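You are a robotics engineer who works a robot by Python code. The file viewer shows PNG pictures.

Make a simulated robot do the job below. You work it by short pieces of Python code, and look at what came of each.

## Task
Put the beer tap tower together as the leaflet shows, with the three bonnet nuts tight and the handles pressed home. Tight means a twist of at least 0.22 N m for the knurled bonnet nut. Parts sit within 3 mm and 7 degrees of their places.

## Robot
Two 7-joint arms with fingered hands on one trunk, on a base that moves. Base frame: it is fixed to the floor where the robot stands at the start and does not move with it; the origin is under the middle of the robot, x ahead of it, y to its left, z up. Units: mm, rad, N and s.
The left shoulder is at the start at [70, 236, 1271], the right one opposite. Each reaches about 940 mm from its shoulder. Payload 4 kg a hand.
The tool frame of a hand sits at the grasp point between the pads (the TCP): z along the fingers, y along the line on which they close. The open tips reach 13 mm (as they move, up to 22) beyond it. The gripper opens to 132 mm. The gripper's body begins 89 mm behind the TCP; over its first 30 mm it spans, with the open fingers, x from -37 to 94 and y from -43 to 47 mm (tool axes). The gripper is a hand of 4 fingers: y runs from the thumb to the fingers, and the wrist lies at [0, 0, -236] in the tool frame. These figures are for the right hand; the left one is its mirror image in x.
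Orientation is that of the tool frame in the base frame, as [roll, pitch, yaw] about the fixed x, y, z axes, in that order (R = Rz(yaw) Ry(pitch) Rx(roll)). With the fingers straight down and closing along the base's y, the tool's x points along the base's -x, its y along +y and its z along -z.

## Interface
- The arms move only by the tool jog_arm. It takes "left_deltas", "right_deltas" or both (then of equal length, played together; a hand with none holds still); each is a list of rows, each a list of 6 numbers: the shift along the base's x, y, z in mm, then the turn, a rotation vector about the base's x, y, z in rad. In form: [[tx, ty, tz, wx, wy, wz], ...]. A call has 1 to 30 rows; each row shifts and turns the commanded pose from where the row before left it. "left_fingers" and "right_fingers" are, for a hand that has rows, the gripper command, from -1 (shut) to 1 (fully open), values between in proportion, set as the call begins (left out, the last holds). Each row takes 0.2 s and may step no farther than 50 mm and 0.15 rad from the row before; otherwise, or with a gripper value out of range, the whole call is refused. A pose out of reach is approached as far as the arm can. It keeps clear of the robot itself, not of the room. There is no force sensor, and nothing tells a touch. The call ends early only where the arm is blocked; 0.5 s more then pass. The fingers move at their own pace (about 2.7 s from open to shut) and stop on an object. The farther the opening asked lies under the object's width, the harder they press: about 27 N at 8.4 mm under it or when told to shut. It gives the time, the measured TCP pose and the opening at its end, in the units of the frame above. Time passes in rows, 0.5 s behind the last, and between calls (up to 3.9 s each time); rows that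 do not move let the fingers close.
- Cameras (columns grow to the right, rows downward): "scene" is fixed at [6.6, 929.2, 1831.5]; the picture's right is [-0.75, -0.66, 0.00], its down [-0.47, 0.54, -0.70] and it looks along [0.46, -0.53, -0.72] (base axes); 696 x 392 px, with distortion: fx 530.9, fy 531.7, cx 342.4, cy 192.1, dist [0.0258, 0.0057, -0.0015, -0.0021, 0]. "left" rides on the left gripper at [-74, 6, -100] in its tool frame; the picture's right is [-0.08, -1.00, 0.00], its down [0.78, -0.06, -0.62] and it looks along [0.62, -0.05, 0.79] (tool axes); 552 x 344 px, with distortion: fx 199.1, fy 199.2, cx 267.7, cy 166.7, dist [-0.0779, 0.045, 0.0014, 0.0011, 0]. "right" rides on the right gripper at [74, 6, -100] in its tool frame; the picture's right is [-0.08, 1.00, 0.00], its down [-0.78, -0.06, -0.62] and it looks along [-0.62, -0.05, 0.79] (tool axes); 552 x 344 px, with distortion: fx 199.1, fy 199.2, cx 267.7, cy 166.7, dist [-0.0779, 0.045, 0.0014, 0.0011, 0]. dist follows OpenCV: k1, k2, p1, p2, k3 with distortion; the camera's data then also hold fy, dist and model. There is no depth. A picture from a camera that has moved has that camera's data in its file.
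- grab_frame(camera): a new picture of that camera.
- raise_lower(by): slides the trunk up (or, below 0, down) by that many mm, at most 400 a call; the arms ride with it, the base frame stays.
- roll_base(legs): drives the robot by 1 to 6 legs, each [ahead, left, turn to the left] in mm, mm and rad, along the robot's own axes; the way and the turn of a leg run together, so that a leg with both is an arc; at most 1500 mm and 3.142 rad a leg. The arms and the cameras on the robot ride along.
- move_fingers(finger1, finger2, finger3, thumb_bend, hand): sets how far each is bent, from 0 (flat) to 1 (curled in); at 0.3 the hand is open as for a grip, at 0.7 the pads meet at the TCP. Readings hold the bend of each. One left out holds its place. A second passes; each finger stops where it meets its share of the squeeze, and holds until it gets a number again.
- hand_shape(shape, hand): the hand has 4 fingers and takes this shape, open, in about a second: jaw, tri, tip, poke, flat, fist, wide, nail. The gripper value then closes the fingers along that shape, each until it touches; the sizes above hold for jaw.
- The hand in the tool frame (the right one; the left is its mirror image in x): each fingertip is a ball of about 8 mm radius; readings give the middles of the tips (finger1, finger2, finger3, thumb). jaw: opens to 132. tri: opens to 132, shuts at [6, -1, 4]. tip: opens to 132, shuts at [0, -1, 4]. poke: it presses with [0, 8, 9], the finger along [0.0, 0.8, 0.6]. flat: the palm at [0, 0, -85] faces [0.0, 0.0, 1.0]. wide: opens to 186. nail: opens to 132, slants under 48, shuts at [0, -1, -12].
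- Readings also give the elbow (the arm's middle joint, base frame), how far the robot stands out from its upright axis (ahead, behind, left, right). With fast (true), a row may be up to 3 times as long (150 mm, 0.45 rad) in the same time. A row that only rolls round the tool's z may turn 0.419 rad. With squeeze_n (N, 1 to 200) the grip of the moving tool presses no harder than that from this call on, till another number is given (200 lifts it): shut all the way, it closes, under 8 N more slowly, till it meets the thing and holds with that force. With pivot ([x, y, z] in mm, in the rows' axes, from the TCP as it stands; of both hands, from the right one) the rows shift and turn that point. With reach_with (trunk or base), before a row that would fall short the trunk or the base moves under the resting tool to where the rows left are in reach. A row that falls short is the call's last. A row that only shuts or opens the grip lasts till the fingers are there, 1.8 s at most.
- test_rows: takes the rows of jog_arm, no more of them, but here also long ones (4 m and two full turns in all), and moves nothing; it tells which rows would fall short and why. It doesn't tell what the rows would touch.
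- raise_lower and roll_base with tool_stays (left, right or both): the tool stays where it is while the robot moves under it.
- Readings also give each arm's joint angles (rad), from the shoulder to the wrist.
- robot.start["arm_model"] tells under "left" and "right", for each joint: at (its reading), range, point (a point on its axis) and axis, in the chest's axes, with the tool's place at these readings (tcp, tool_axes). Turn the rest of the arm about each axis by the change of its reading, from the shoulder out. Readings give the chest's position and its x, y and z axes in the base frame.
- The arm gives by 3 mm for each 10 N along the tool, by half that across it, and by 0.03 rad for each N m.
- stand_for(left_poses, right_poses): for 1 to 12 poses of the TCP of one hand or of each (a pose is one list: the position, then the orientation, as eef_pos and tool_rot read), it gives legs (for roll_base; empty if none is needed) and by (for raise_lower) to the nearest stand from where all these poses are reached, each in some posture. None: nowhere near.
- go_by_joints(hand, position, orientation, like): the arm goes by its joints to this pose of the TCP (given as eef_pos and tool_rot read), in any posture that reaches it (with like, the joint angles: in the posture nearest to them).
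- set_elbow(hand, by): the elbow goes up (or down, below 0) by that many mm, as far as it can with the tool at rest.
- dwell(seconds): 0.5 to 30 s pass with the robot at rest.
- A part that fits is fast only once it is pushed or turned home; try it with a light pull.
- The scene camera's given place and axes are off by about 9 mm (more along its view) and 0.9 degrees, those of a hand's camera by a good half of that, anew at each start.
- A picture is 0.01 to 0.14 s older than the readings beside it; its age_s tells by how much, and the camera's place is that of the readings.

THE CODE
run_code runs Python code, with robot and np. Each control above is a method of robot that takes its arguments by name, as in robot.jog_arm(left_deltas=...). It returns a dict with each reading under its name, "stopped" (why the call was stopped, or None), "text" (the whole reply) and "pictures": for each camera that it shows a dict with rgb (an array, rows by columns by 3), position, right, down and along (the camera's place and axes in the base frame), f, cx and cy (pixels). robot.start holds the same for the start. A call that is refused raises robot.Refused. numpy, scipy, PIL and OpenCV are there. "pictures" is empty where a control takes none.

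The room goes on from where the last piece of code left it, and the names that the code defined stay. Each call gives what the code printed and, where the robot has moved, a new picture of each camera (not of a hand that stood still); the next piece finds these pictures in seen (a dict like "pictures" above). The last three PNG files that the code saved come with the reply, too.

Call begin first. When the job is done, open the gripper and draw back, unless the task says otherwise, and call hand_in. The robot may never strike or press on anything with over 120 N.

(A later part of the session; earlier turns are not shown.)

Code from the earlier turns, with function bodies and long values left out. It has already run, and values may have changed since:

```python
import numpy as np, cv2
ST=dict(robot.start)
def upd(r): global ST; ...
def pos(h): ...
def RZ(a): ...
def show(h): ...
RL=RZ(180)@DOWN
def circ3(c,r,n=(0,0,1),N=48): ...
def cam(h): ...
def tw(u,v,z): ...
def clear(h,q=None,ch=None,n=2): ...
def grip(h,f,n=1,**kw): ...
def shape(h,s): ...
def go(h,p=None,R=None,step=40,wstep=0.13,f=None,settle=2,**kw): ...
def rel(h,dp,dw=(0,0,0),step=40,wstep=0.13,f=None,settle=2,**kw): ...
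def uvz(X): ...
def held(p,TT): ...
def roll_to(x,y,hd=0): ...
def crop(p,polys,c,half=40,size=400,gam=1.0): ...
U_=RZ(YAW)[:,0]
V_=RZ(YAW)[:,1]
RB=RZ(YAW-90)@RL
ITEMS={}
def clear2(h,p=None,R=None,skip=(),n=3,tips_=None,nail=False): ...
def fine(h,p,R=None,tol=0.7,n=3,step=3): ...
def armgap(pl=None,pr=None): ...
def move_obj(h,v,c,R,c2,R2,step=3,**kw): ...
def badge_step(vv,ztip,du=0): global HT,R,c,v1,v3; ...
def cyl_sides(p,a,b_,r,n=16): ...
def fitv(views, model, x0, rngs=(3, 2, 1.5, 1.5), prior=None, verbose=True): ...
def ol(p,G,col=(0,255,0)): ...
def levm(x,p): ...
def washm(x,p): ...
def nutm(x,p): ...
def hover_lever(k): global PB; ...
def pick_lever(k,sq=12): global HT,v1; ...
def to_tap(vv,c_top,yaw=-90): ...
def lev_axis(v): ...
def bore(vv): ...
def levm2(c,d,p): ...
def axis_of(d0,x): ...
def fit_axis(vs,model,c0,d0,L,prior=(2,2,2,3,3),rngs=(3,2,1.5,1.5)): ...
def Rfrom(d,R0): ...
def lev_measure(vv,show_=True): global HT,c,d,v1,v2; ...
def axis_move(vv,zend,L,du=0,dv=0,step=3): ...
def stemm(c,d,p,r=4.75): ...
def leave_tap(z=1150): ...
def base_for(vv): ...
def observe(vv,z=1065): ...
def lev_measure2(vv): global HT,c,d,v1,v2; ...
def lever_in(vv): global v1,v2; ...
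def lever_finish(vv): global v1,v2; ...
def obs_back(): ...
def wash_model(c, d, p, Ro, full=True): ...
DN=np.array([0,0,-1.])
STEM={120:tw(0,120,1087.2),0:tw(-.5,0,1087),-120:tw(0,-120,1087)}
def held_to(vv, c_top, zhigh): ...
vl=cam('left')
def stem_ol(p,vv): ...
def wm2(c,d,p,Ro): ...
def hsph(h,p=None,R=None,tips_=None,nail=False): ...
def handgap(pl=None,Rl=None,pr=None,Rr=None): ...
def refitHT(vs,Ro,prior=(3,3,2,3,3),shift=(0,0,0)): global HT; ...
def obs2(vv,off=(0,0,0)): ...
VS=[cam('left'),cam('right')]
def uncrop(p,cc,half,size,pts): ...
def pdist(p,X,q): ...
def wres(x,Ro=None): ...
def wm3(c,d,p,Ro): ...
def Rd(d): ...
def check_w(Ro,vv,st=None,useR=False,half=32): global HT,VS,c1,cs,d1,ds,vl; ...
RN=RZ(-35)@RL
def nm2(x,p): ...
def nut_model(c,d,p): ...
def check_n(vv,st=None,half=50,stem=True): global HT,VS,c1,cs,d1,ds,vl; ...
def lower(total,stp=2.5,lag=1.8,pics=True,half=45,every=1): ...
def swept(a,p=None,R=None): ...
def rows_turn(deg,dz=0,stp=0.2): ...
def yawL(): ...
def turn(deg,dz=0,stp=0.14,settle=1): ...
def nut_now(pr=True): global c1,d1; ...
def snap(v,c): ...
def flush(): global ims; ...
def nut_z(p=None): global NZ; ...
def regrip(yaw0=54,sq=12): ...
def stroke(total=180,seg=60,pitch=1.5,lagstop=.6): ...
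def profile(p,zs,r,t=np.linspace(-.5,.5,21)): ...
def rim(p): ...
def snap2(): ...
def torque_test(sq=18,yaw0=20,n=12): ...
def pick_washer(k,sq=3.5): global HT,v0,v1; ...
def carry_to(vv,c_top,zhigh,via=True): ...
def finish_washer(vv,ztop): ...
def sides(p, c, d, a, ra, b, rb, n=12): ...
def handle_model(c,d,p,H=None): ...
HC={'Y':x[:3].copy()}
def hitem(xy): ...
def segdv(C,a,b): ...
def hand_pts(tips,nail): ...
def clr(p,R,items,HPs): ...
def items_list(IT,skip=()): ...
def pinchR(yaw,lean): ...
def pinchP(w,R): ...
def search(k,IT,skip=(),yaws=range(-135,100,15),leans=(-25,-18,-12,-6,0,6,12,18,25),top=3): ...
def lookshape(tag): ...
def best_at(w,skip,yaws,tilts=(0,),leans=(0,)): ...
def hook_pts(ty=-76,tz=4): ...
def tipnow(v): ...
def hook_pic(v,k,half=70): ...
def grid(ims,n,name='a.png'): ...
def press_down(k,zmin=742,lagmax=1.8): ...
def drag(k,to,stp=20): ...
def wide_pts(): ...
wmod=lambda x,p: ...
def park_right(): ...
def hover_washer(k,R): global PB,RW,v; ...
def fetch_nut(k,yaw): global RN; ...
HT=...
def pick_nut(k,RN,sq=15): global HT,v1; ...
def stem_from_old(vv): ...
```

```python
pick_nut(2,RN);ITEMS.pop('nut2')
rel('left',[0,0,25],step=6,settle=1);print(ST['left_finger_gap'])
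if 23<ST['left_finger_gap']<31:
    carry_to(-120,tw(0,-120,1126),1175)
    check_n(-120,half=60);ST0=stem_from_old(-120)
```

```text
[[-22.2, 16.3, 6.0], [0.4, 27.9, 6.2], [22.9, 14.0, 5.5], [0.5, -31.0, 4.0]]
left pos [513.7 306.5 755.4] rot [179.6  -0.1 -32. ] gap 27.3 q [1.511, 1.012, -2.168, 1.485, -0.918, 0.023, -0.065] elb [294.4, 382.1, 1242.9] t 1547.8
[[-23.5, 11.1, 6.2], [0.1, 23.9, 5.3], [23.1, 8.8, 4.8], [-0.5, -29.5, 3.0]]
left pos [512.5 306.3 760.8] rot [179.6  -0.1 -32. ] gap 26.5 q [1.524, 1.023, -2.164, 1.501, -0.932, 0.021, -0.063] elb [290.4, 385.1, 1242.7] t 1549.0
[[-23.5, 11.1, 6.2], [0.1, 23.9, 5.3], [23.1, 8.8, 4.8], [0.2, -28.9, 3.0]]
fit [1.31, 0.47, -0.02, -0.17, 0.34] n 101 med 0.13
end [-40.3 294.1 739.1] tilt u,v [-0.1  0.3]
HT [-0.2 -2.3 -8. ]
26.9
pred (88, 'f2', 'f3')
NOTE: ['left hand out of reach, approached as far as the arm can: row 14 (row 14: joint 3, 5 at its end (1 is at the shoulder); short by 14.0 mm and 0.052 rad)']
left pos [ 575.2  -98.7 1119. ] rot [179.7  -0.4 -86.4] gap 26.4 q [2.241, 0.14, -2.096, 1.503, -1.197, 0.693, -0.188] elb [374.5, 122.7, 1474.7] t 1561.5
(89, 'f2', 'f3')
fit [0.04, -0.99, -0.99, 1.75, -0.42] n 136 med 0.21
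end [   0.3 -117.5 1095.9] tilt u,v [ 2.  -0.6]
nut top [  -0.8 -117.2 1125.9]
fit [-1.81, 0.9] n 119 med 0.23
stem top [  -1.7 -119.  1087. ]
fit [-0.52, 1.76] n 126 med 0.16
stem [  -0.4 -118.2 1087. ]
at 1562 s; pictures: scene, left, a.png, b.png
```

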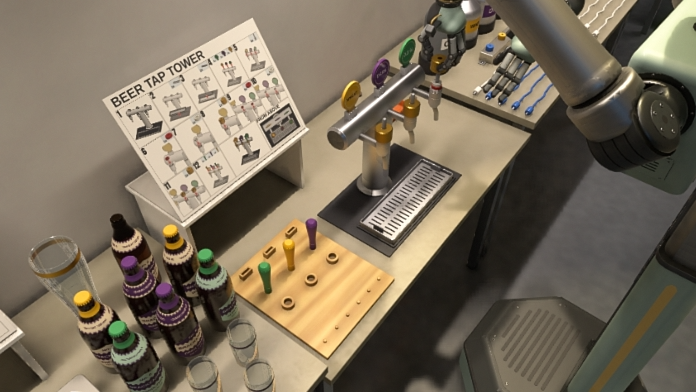

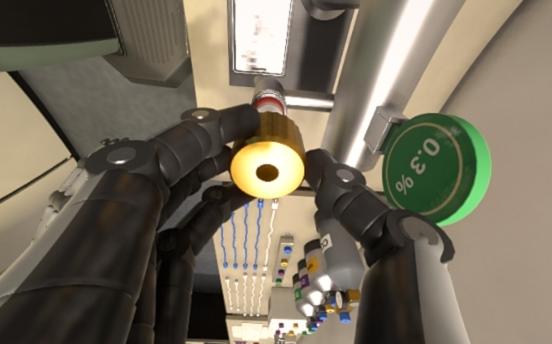

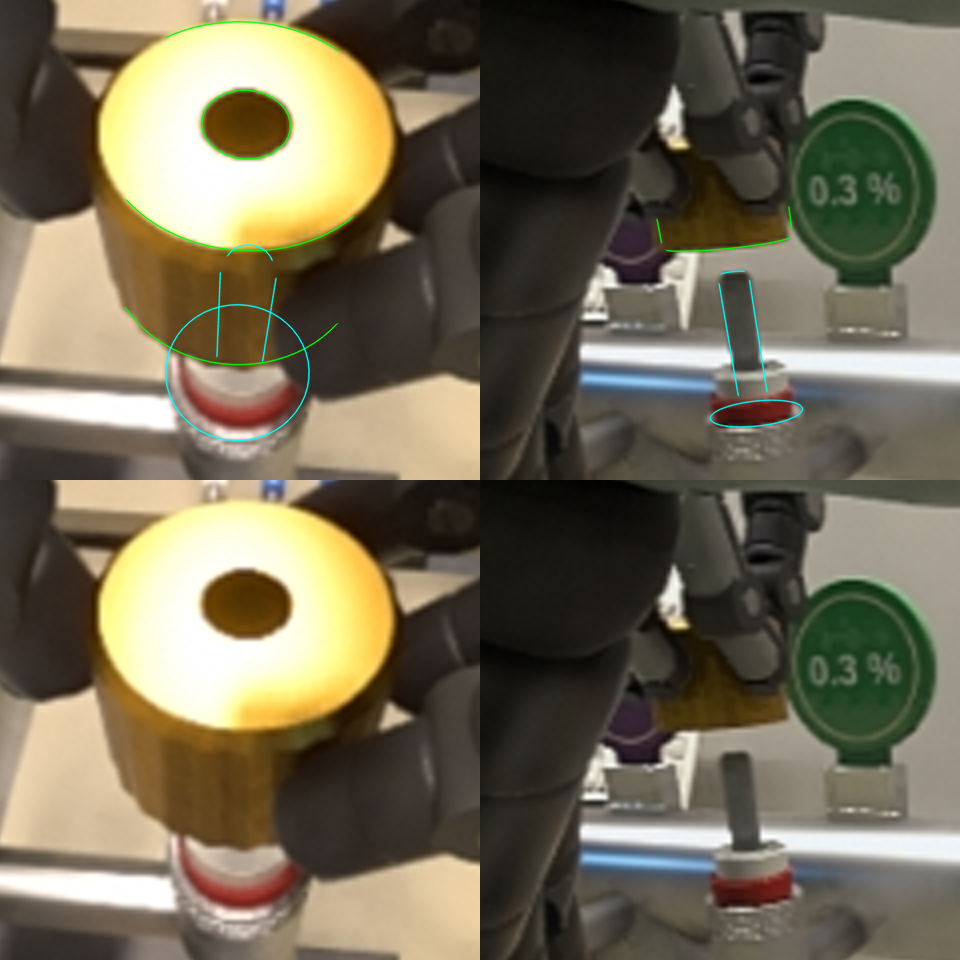

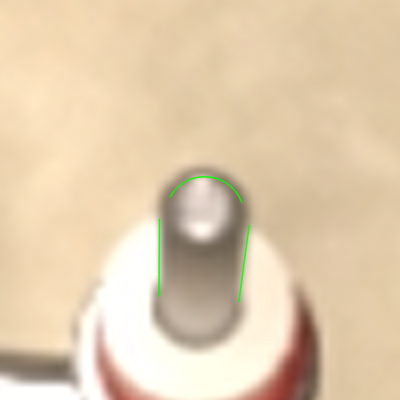

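```python
c,R=held(vl,HT)
move_obj('left',vl,c,R,np.r_[ST0[:2],1095.5]-V_[:3]*.4,np.eye(3),step=4)
check_n(-120,st=ST0,half=45,stem=False);show('left');print(armgap())
```

```text
fit [-0.11, 0.81, 1.16, -1.27, 0.78] n 113 med 0.13
end [   0.7 -119.4 1065.2] tilt u,v [-1.4  1.2]
nut top [   1.4 -120.  1095.2]
left pos [ 577.1 -101.9 1086.8] rot [177.4   0.5 -86.5] gap 26.4 q [2.178, 0.11, -2.119, 1.47, -1.187, 0.684, -0.197] elb [385.2, 111.6, 1458.7] t 1563.6
(78, 'f2', 'f3')
at 1564 s; pictures: scene, left, a.png
```

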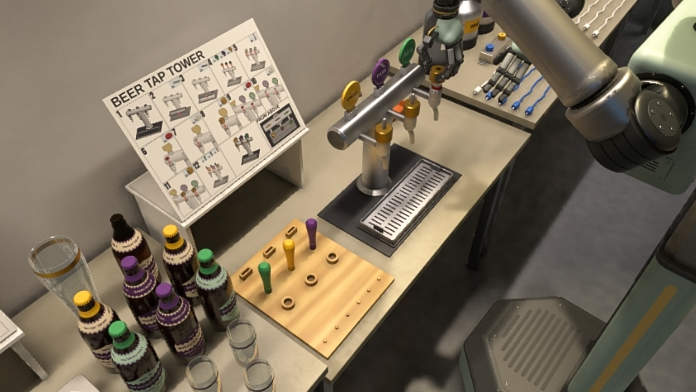

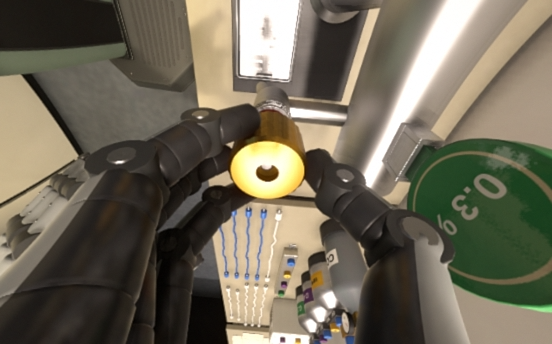

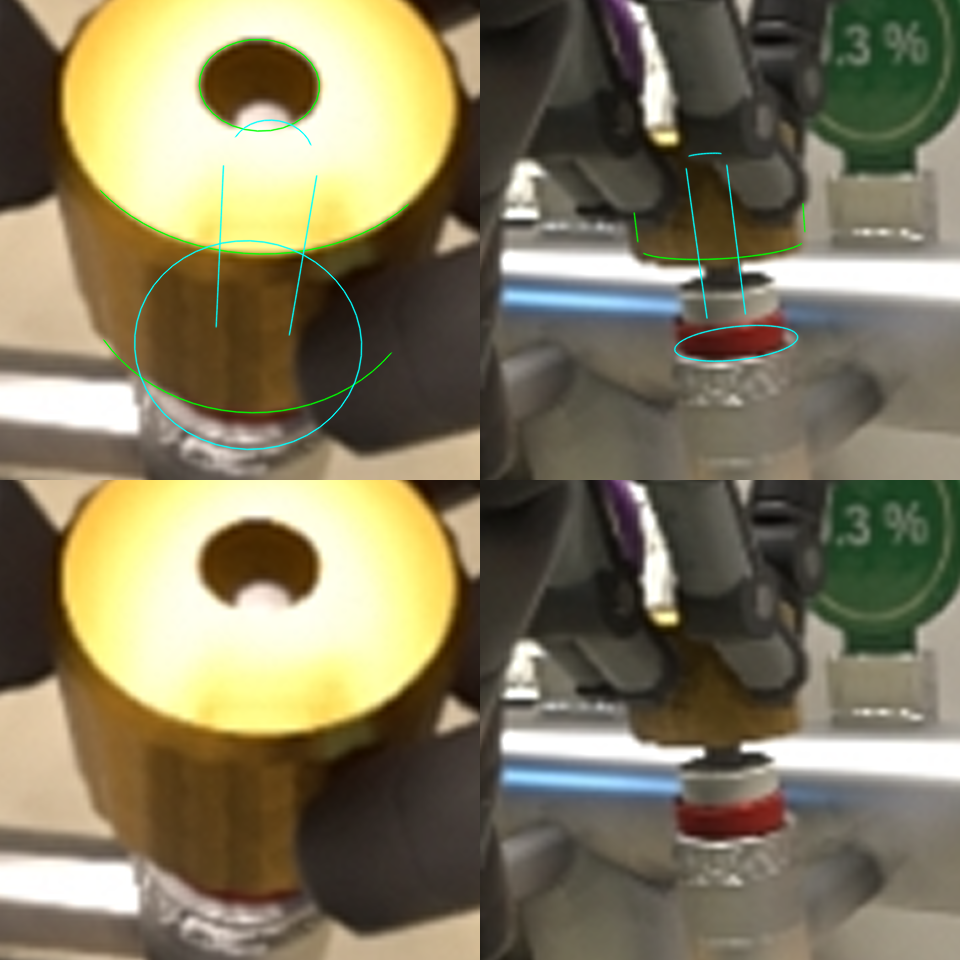

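```python
rel('left',-U_*.5,step=1.5,settle=1)
l=lower(12.5,lag=2.6)
```

```text
[(1092.8, 0.4), (1090.7, 0.7), (1088.0, 0.5), (1085.0, 0.1), (1082.4, -0.0)] [  -0.2 -119.3 1082.4]
at 1568 s; pictures: scene, left, a.png
```

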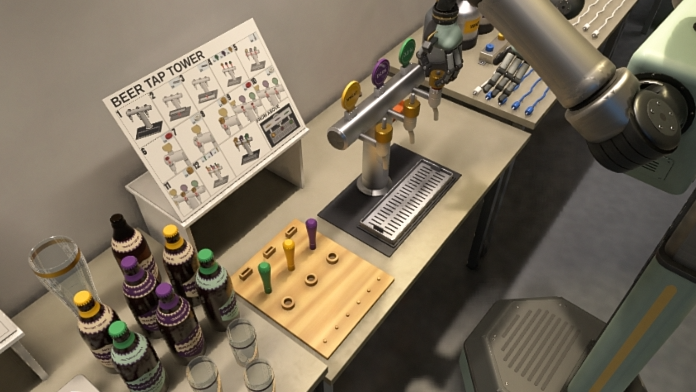

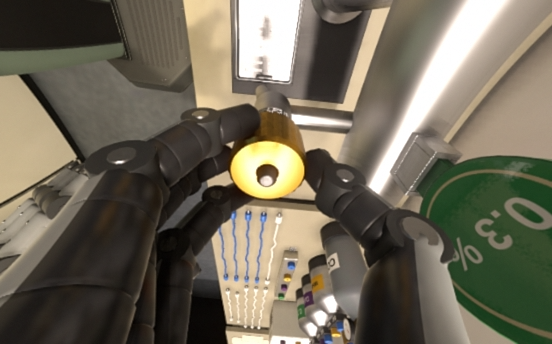

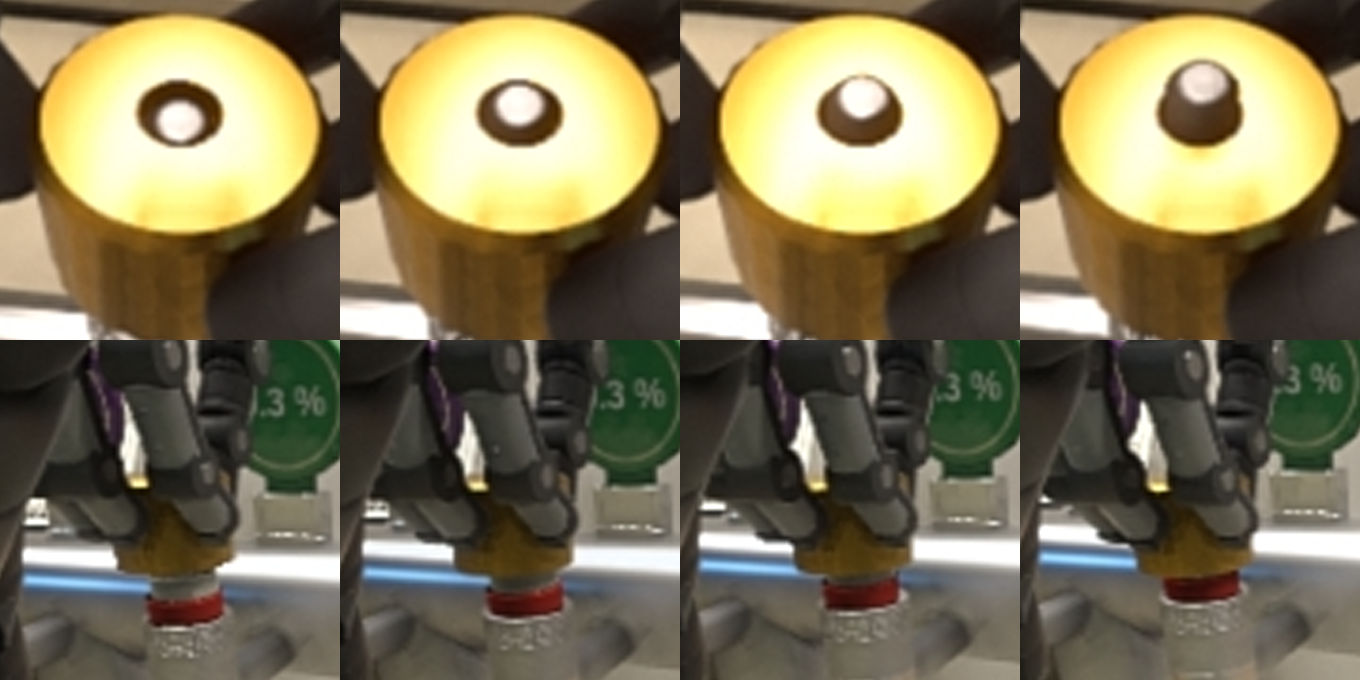

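```python
v=cam('left');c,R=held(v,HT)
move_obj('left',v,c,R,tw(0,-120.2,1074),np.eye(3),step=3)
check_n(-120,st=ST0,half=45,stem=False)
```

```text
fit [0.01, 0.05, 0.07, -0.03, 0.12] n 122 med 0.18
end [  -0.5 -118.8 1044. ] tilt u,v [-0.1  0.1]
nut top [  -0.5 -118.8 1074. ]
at 1569 s; pictures: scene, left, a.png
```

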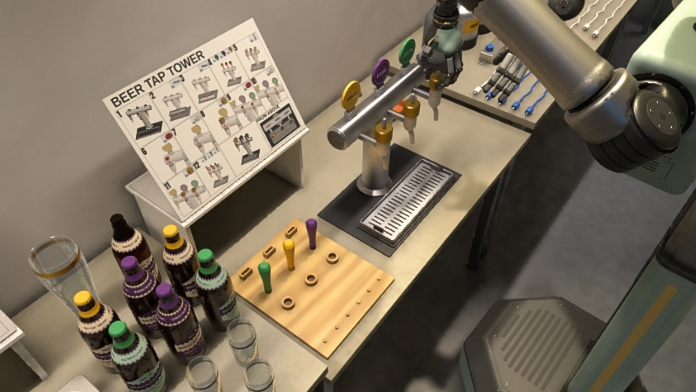

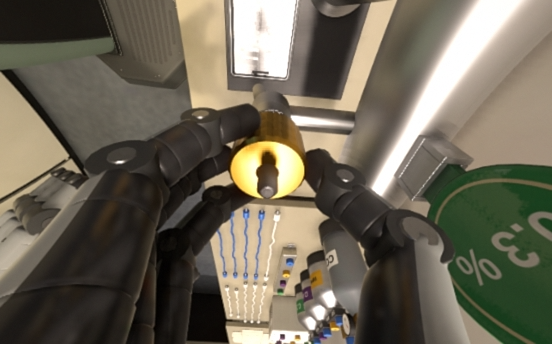

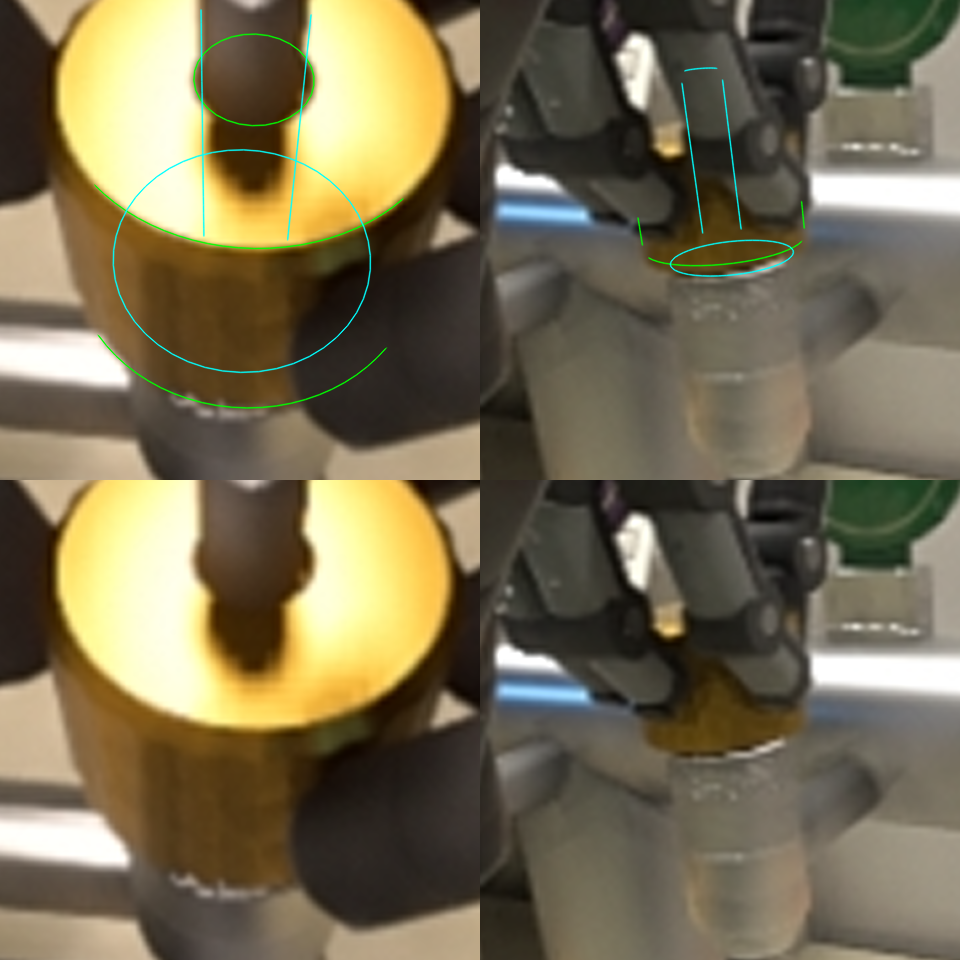

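```python
rel('left',U_*.4-V_*1.1,step=1.5,settle=1)
lower(14,stp=2,lag=2.4,every=2);show('left')
AX=tw(0,-120,0)
print([(a,clear2('left',*swept(a),skip=('stemR','tapR','wR'),n=1)[0],handgap(*swept(a))[0]) for a in range(-45,150,30)])
```

```text
[(1072.5, 1.0), (1072.8, 3.3)] [   1.2 -120.7 1072.8]
left pos [ 577.1 -102.9 1064.6] rot [178.8  -0.7 -86.6] gap 26.3 q [2.136, 0.143, -2.103, 1.52, -1.145, 0.597, -0.154] elb [394.7, 125.1, 1442.0] t 1571.1
[(-45, (40, 'f1', 'shankR'), 74), (-15, (30, 'f4', 'bG'), 72), (15, (29, 'f4', 'bG'), 68), (45, (40, 'f1', 'shankR'), 70), (75, (38, 'f3', 'shankR'), 74), (105, (36, 'f3', 'shankR'), 57), (135, (34, 'f3', 'bG'), 59)]
at 1571 s; pictures: scene, a.png
```

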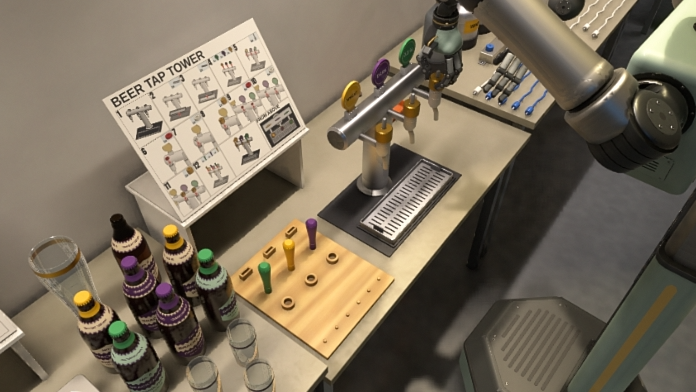

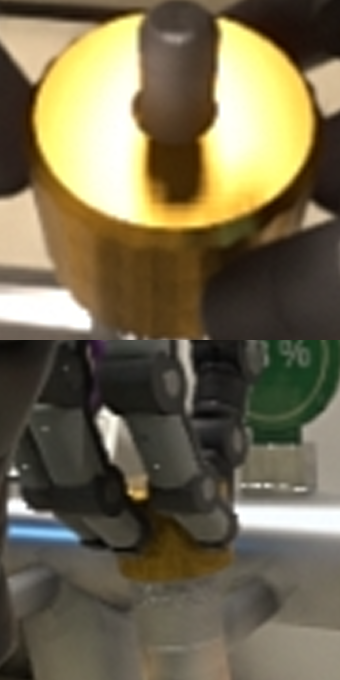

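```python
check_n(-120,st=ST0,half=40,stem=False);a,b_=rim(VS[1]);print(a,b_,a-b_)
```

```text
fit [0.21, -0.02, 0.12, -0.26, -0.27] n 108 med 0.14
end [   1.2 -120.8 1042.9] tilt u,v [-0.4 -0.2]
nut top [   1.4 -120.7 1072.9]
1040.108090633248 1013.5274164558816 26.58067417736629
at 1571 s; pictures: a.png
```

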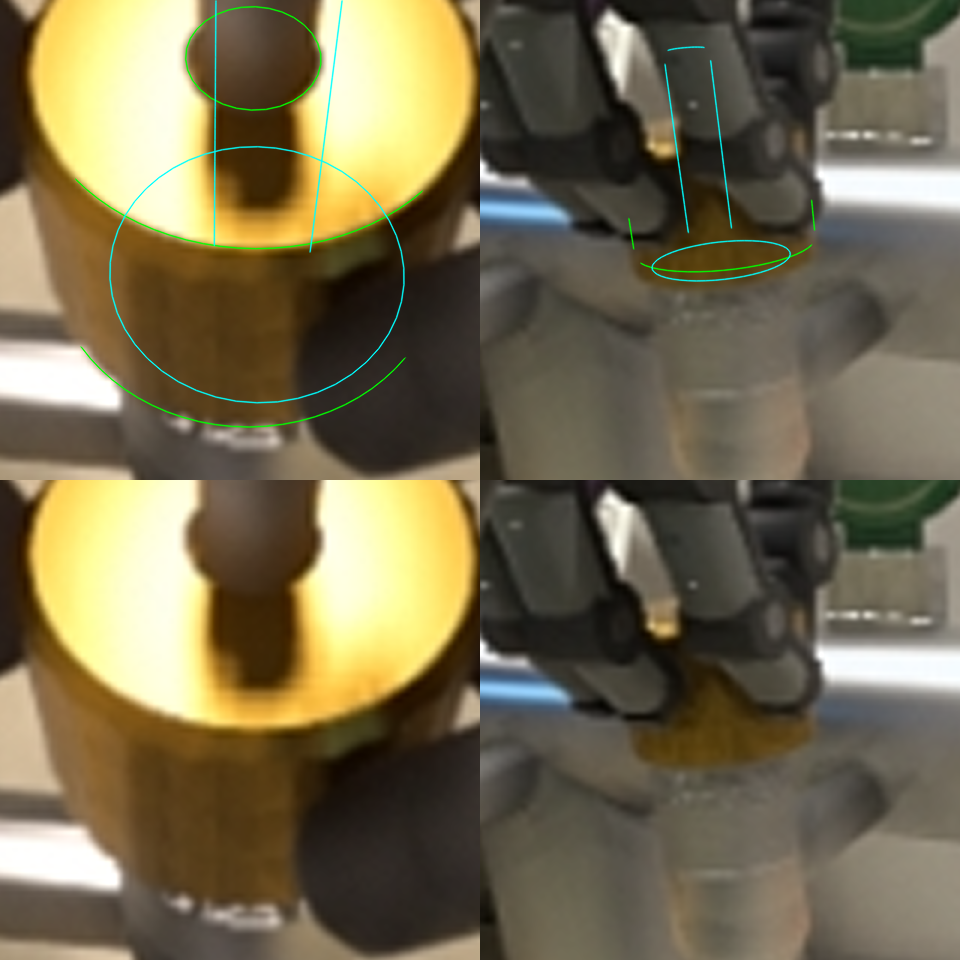

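```python
rel('left',[0,0,2],step=2,settle=0);rel('left',-U_*1.0+V_*.3,step=1.5,settle=1)
for i in range(4):
    rel('left',[0,0,-2],step=1,settle=1);p=cam('right');v=cam('left');a,b_=rim(p);print(round(a-b_,2),uvz(held(v,HT)[0]))
    if i>=1 and a-b_>25.5: break
grid([crop(v,[],tw(0,-120,1055),45,450),crop(p,[],tw(0,-120,1040),35,450)],2)
```

```text
25.98 [   0.1 -121.1 1071.8]
25.91 [   0.  -121.3 1071.5]
at 1574 s; pictures: scene, a.png
```

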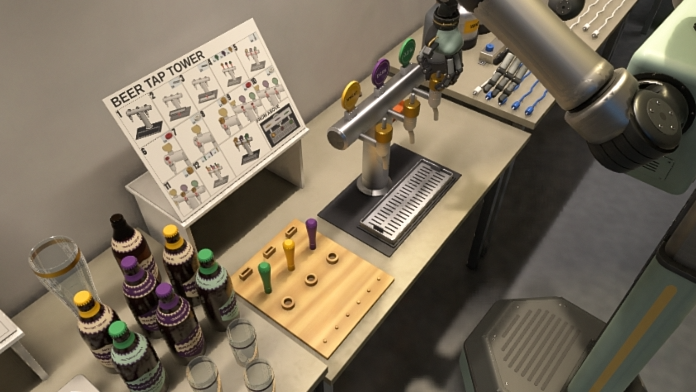

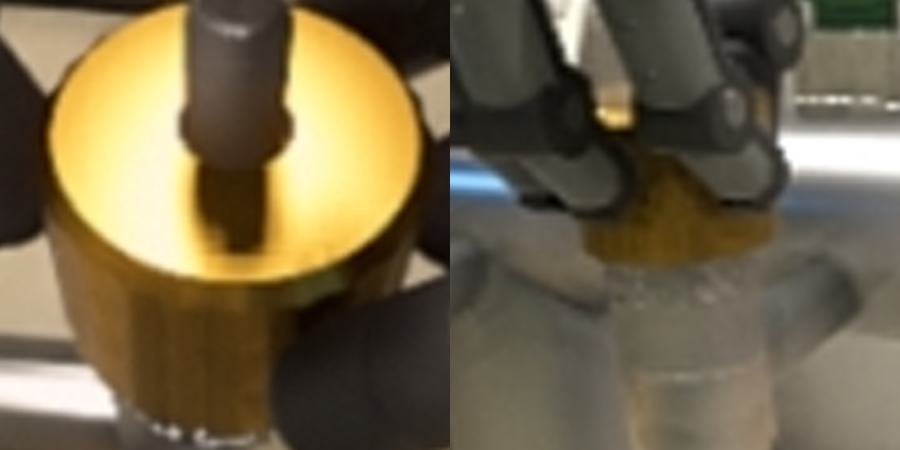

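```python
rel('left',[0,0,5],step=2.5,settle=0);rel('left',V_*1.3,step=1.5,settle=1)
for i in range(5):
    rel('left',[0,0,-2],step=1,settle=1);p=cam('right');v=cam('left');a,b_=rim(p);print(round(a-b_,2),uvz(held(v,HT)[0]))
    if i>=2 and a-b_>25.5: break
    if a-b_<22.6: break
grid([crop(v,[],tw(0,-120,1055),45,450),crop(p,[],tw(0,-120,1040),35,450)],2)
```

```text
26.75 [  -1.2 -118.4 1072. ]
24.73 [  -0.4 -118.8 1070.5]
23.35 [  -0.3 -119.4 1068.3]
21.13 [   0.5 -119.5 1067.4]
at 1578 s; pictures: scene, left, a.png
```

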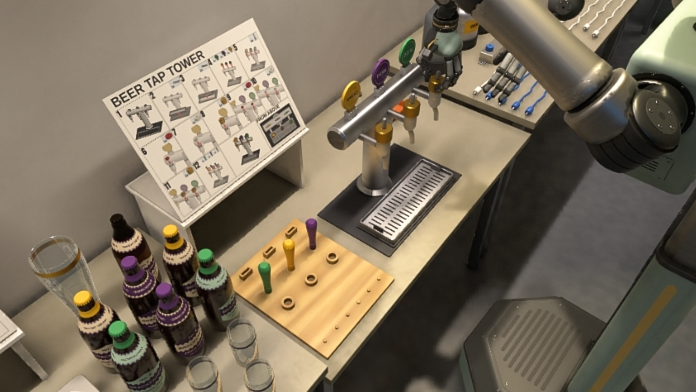

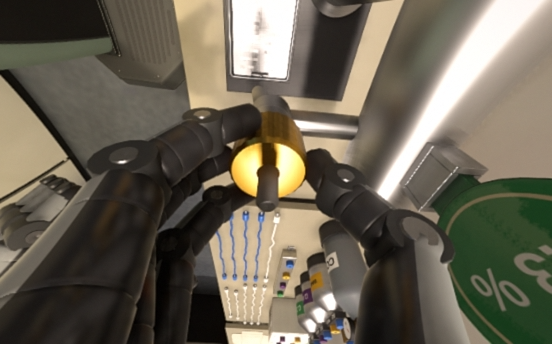

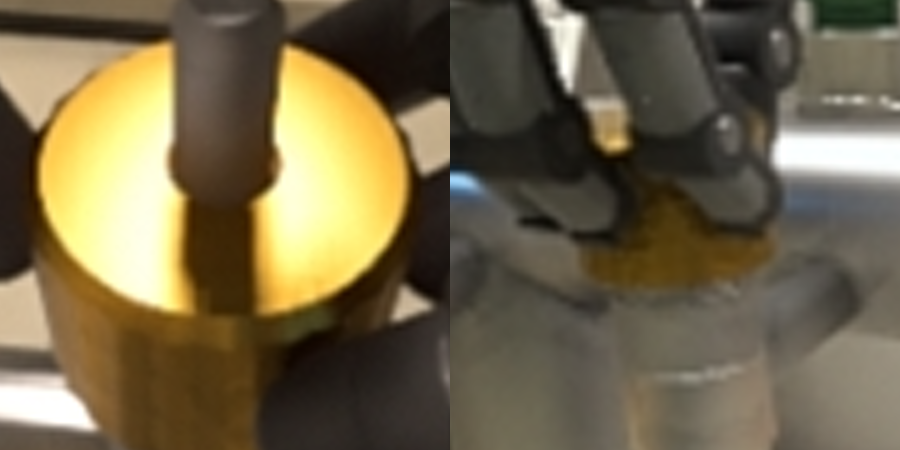

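```python
rel('left',[0,0,-1.5],step=1,settle=1)
NZ=1065.;ims=[]
snap2();turn(70);turn(70);snap2();print(armgap())
for i in range(3): turn(-60,-.4);snap2()
regrip();upd(robot.dwell(seconds=.8));snap2();stroke(seg=60,pitch=1.4)
flush()
```

```text
yaw -86.5 tcp [  -2.1 -119.6 1058.7] nut top 1064.55 rim-ring 21.47 gap 26.2 t 1578.9
yaw 52.6 tcp [   0.9 -121.4 1056.3] nut top 1065.24 rim-ring 21.32 gap 27.0 t 1583.5
(59, 'cam', 'palm')
yaw -6.5 tcp [  -0.7 -122.2 1056.4] nut top 1065.05 rim-ring 20.99 gap 27.0 t 1585.5
yaw -66.6 tcp [  -2.4 -120.1 1055.9] nut top 1064.84 rim-ring 20.89 gap 27.0 t 1587.4
yaw -126.9 tcp [  -1.8 -117.9 1054.9] nut top 1064.41 rim-ring 20.45 gap 27.1 t 1589.7
yaw 54.0 tcp [   1.4 -122.2 1058.1] nut top 1064.93 rim-ring 20.77 gap 26.7 t 1599.4
lag -0.10 yaw -6.1 tcp [  -1.7 -121.7 1057.5] nut top 1064.83 rim-ring 20.47 gap 25.1 t 1601.4
lag 0.02 yaw -66.0 tcp [  -2.1 -118.8 1057.3] nut top 1064.45 rim-ring 20.27 gap 25.0 t 1603.3
lag -0.14 yaw -126.2 tcp [  -2. -117. 1057.] nut top 1063.52 rim-ring 20.00 gap 25.0 t 1605.2
at 1605 s; pictures: scene, left, a.png
```

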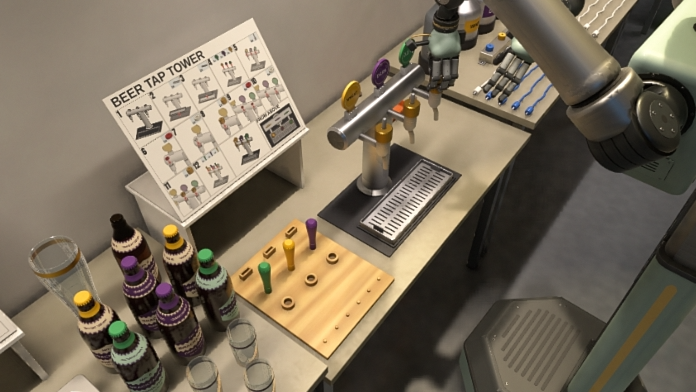

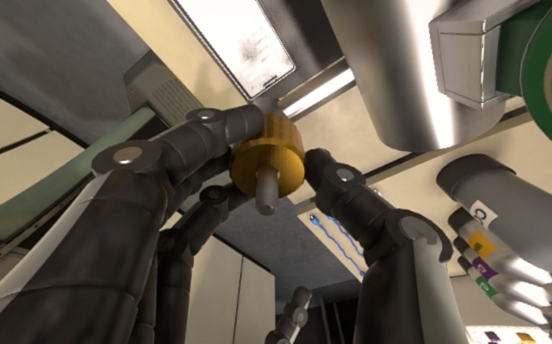

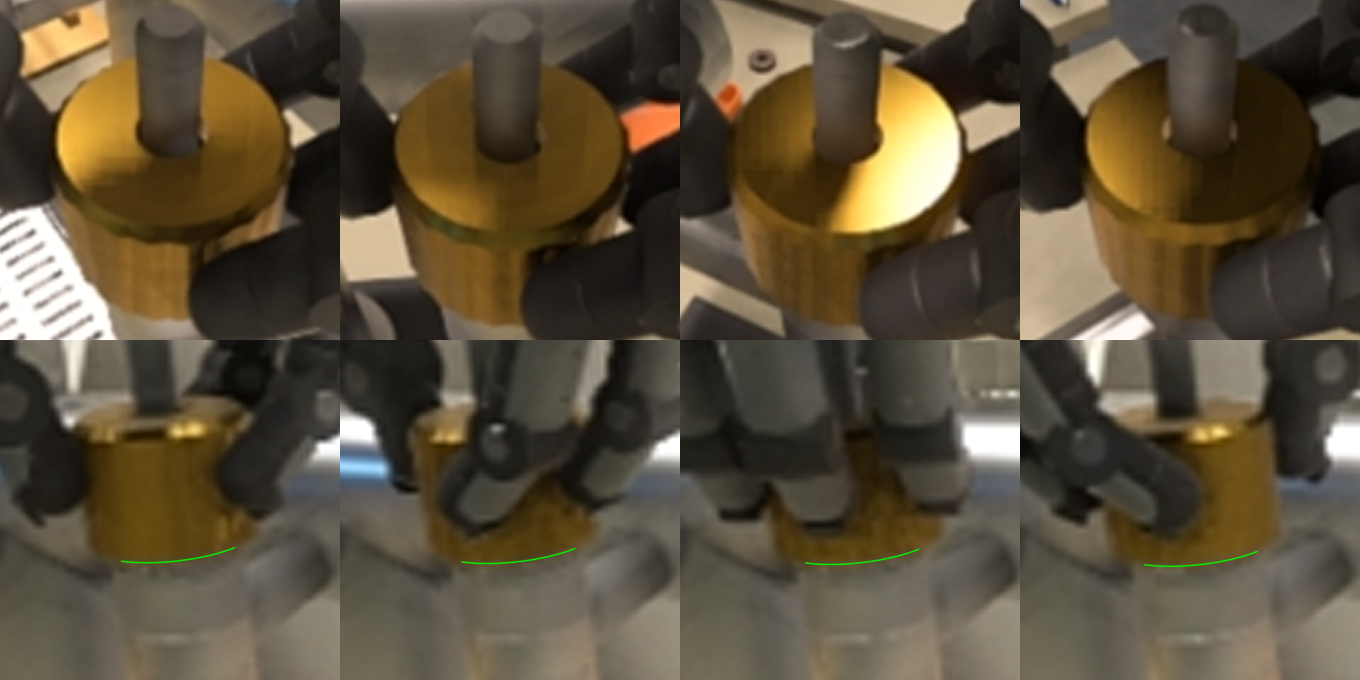

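```python
for k in range(5):
    regrip();upd(robot.dwell(seconds=.8));snap2();lag=stroke(seg=60,pitch=1.5,lagstop=.7)
    if lag>.7 or ST['stopped']: break
flush()
```

```text
yaw 54.0 tcp [   2.  -122.6 1057.5] nut top 1063.51 rim-ring 19.87 gap 28.0 t 1615.2
lag -0.16 yaw -6.2 tcp [   0.2 -122.8 1057.2] nut top 1063.32 rim-ring 19.60 gap 25.7 t 1617.4
lag 0.02 yaw -66.0 tcp [  -3.8 -120.2 1056.3] nut top 1063.03 rim-ring 19.33 gap 26.3 t 1619.7
lag 0.09 yaw -125.9 tcp [  -3.  -116.7 1057.6] nut top 1062.32 rim-ring 18.79 gap 25.5 t 1621.7
yaw 54.2 tcp [   2.2 -120.9 1054.6] nut top 1062.67 rim-ring 19.10 gap 25.8 t 1631.2
lag -0.45 yaw -6.2 tcp [  -0.9 -121.6 1055.2] nut top 1062.46 rim-ring 18.87 gap 25.9 t 1633.3
lag -0.21 yaw -66.0 tcp [  -2.6 -120.6 1054.1] nut top 1062.25 rim-ring 18.65 gap 25.7 t 1635.5
lag -0.25 yaw -126.1 tcp [  -1.7 -117.8 1054.4] nut top 1061.86 rim-ring 18.24 gap 25.0 t 1637.5
yaw 53.8 tcp [   1.9 -120.6 1054.3] nut top 1061.55 rim-ring 18.22 gap 26.3 t 1647.4
lag 0.13 yaw -6.1 tcp [   0.1 -121.1 1054.2] nut top 1061.50 rim-ring 17.91 gap 25.8 t 1649.4
lag 0.25 yaw -65.9 tcp [  -2.2 -120.5 1053.6] nut top 1061.16 rim-ring 17.73 gap 26.8 t 1651.7
lag -0.02 yaw -126.2 tcp [  -1.  -118.4 1053.4] nut top 1061.01 rim-ring 17.32 gap 26.1 t 1654.0
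yaw 54.1 tcp [   1.9 -121.2 1052.9] nut top 1061.02 rim-ring 17.36 gap 26.7 t 1663.4
lag -0.22 yaw -6.1 tcp [   0.  -121.9 1052.7] nut top 1060.95 rim-ring 17.06 gap 26.1 t 1665.4
lag -0.26 yaw -66.2 tcp [  -1.9 -120.3 1052.9] nut top 1060.83 rim-ring 16.99 gap 26.1 t 1667.3
lag 0.09 yaw -125.8 tcp [  -1.5 -117.9 1052.1] nut top 1060.59 rim-ring 16.85 gap 25.9 t 1669.2
yaw 53.8 tcp [   2.1 -120.8 1052.5] nut top 1060.67 rim-ring 16.89 gap 28.2 t 1678.5
lag 0.81 yaw -5.4 tcp [   2.1 -120.9 1052.2] nut top 1060.34 rim-ring 17.04 gap 25.2 t 1680.6
[[-23.1, 13.8, 6.1], [0.5, 25.4, 4.9], [23.1, 1.8, 4.1], [-0.6, -29.0, 3.7]]
at 1681 s; pictures: scene, left, a.png
```

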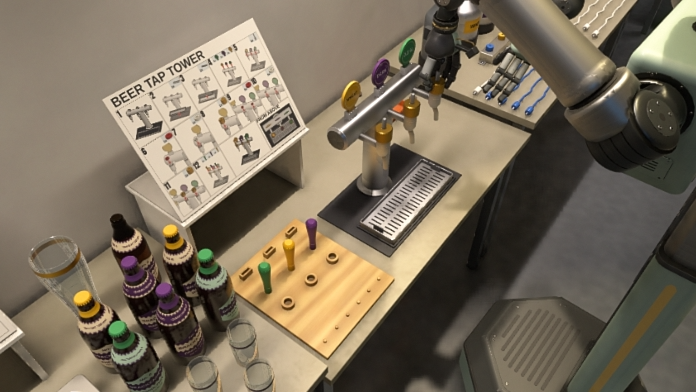

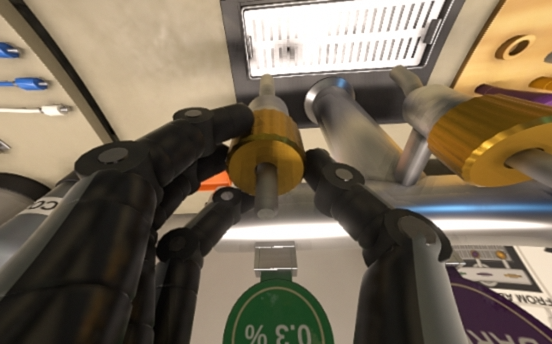

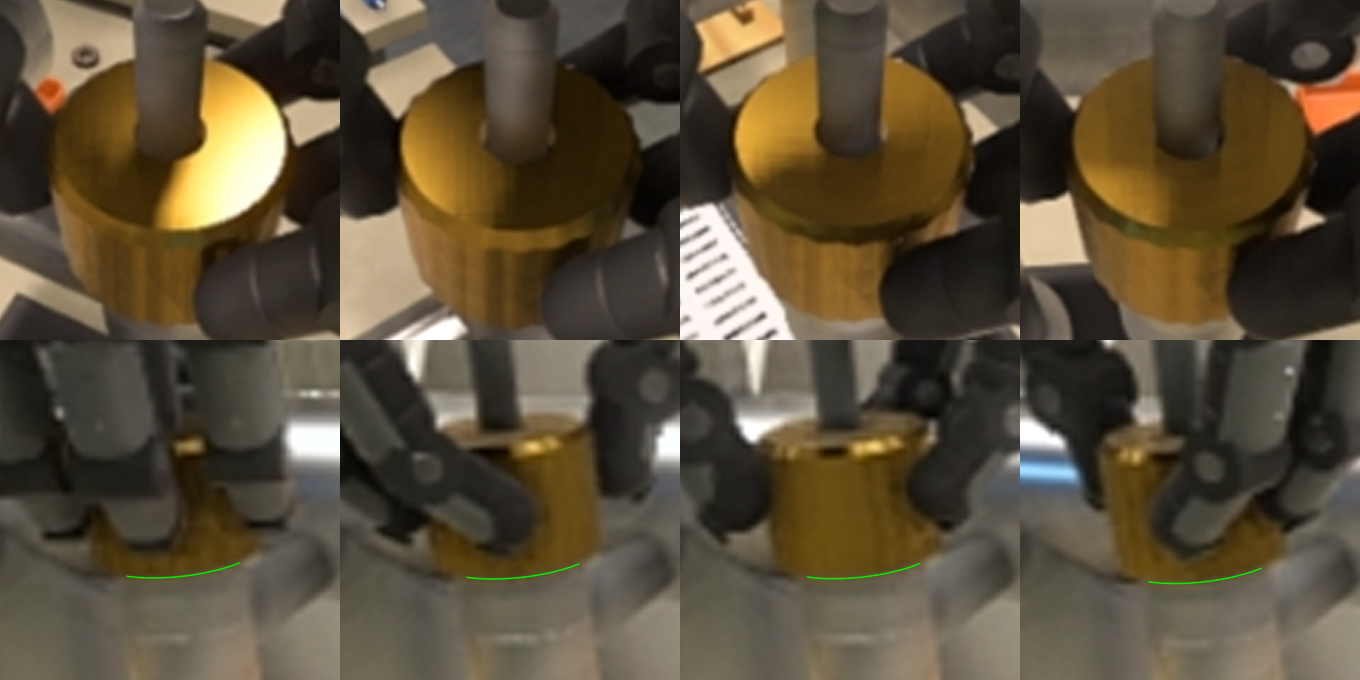

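```python
torque_test(sq=20);flush()
```

```text
yaw 19.8 tcp [   1.2 -121.5 1053.7] nut top 1060.15 rim-ring 16.84 gap 28.5 t 1687.2
yaw -39.2 tcp [  -0.2 -120.6 1053.7] nut top 1060.12 rim-ring 16.78 gap 25.4 t 1694.7
[[-23.6, 14.4, 6.0], [0.0, 25.1, 4.4], [23.2, 5.3, 4.7], [0.4, -28.3, 2.1]]
yaw -40.0 tcp [  -0.8 -121.3 1053.1] nut top 1060.50 rim-ring 16.54 gap 55.2 t 1702.4
loaded [0.76, 0.95, 0.68, 1.21, 1.39, 1.24, 1.25, 1.61, 1.4, 1.47, 1.14, 1.04] free [0.2, 0.47, 0.31, -0.05, 0.2, 0.36, 0.03, 0.24]
give 1.09 deg -> 0.63 N m
at 1702 s; pictures: scene, left, a.png
```

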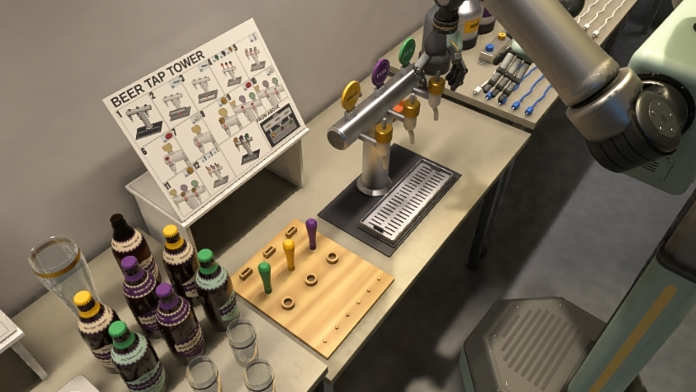

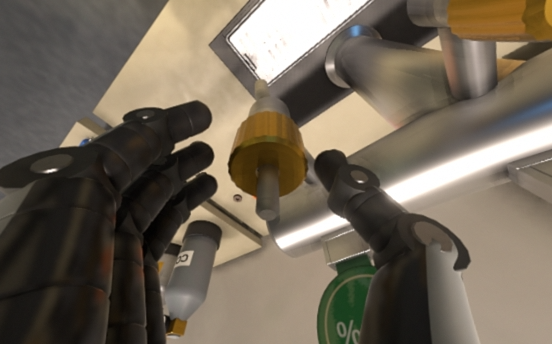

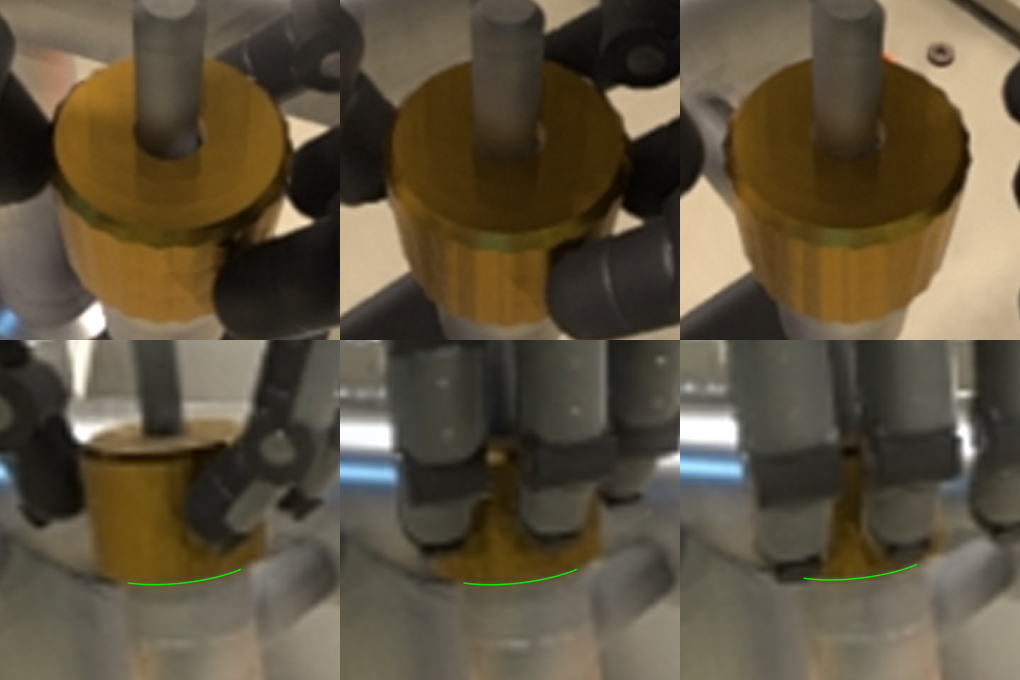

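```python
ITEMS['nutR']=[(tw(0,-120,1040),tw(0,-120,1050),21)];ITEMS.pop('wR')
def path(h,P,R=None,step=35,**kw):
    for t in P:
        for k in range(4):
            go(h,t,R,step=step,settle=0,**kw)
            if ST['stopped']: raise RuntimeError('stopped: '+str(ST['stopped']))
            if np.linalg.norm(pos(h)-np.array(t,float))<9: break
        else: raise RuntimeError('waypoint not reached %s'%t)
def measure_stem(vv):
    vs=[]
    for R in(RZ(-10)@RL,RB):
        go('left',tw(0,vv,1100),R,step=12,wstep=.14,settle=2);vs.append(cam('left'))
    vs.append(cam('right'));foot=tw(0,vv,1032);s0=tw(0,vv,1087)
    def ms(x,p):
        c=s0+x;d=(foot-c)/np.linalg.norm(foot-c);return ([circ3(c,3.2,d,24)] if p['h']=='left' else stemm(c,d,p,4.8)[2:])+cyl_sides(p,c+d*3,c+d*22,4.8,20)
    x=fitv(vs,ms,[0,0,0],prior=[3,3,2],rngs=(3,2,1.5));STEM[vv]=s0+x;print('stem',uvz(s0+x))
    grid([crop(p,ol(p,ms(x,p)),s0-[0,0,10],30,400) for p in vs],3,'b.png')
rel('left',[0,0,47],step=12,settle=0)
measure_stem(-120)
path('left',[tw(0,-120,1175),[500,100,1175]],RZ(-45)@RL)
shape('left','tri');grip('left',-0.3,2,squeeze_n=15);print(ST['left_fingertips'],ST['left_finger_gap'])
```

```text
fit [0.09, 0.77, 1.61] n 173 med 0.25
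stem [   0.1 -119.2 1088.6]
[[-23.3, 30.7, 5.0], [0.1, 30.9, 4.4], [22.5, 99.7, -11.0], [0.6, -32.1, 3.0]] 46.2
at 1715 s; pictures: scene, left, b.png
```

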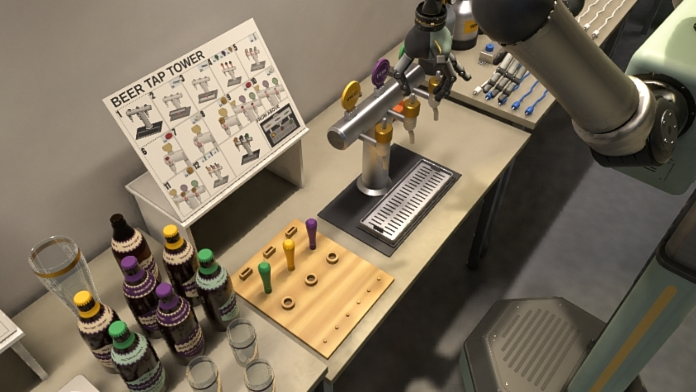

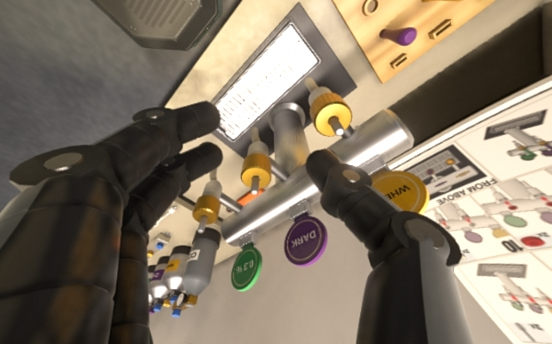

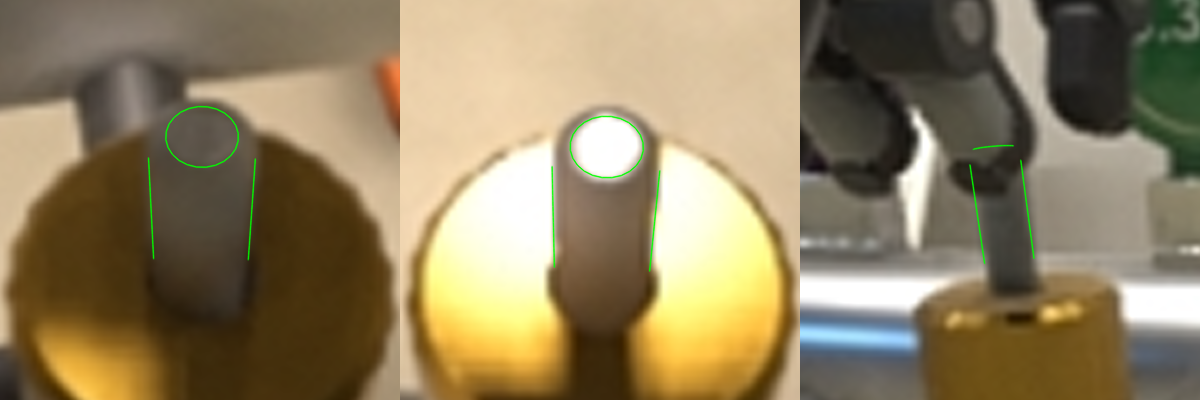

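```python
path('left',[[450,200,1150]],RZ(-45)@RL)
rel('right',[-20,-30,-10],step=20,settle=0);print(clear2('right',pos('right')+[0,110,0],n=1),clear2('right',pos('right')+[0,230,0],n=1))
roll_to(20,100,0)
def hover_handle(k,yaw):
    global RN,PH
    RN=RZ(yaw)@RL;PH=HC[k]-[0,0,14]-RN@[-6,-1,0]
    print([clear2('left',PH+[0,0,z],RN,skip=('h'+k,),n=2) for z in(0,60,120)])
    path('left',[[520,PH[1]-40,980],PH+[0,0,90]],RN,step=30)
    va=fine('left',PH+[0,0,70],RN,step=20,n=1);vb=fine('left',PH+[0,0,36],RN,step=10)
    x=fitv([va,vb],lambda x,p:handle_model(x,DN,p),HC[k],prior=[2,2,1]);print('shift',x-HC[k]);HC[k]=x;PH=HC[k]-[0,0,14]-RN@[-6,-1,0]
    grid([crop(p,ol(p,handle_model(x,DN,p)),x-[0,0,40],70,450) for p in(va,vb)],2,'b.png');show('left');print(clear('left'))
hover_handle('G',-45)
```

```text
[(105, 'f4', 'nutR')] [(59, 'f4', 'nutR')]
base [23.1, 93.2, -0.004]
[[(28, 'f3', 'hY'), (34, 'f2', 'hY')], [(59, 'f2', 'hY'), (62, 'cam', 'neck')], [(65, 'cam', 'neck'), (82, 'palm', 'neck')]]
fit [627.3, 488.65, 839.97] n 187 med 0.3
shift [0.9 1.7 1. ]
left pos [630.4 482.9 862.7] rot [-179.6    0.4  -44.8] gap 46.3 q [1.693, 0.724, -2.169, 1.23, -1.108, 0.243, -0.243] elb [369.7, 537.8, 1291.1] t 1728.4
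[(58, 'cam', 'bottle'), (63, 'cam', 'neck')]
at 1728 s; pictures: scene, right, left, b.png
```

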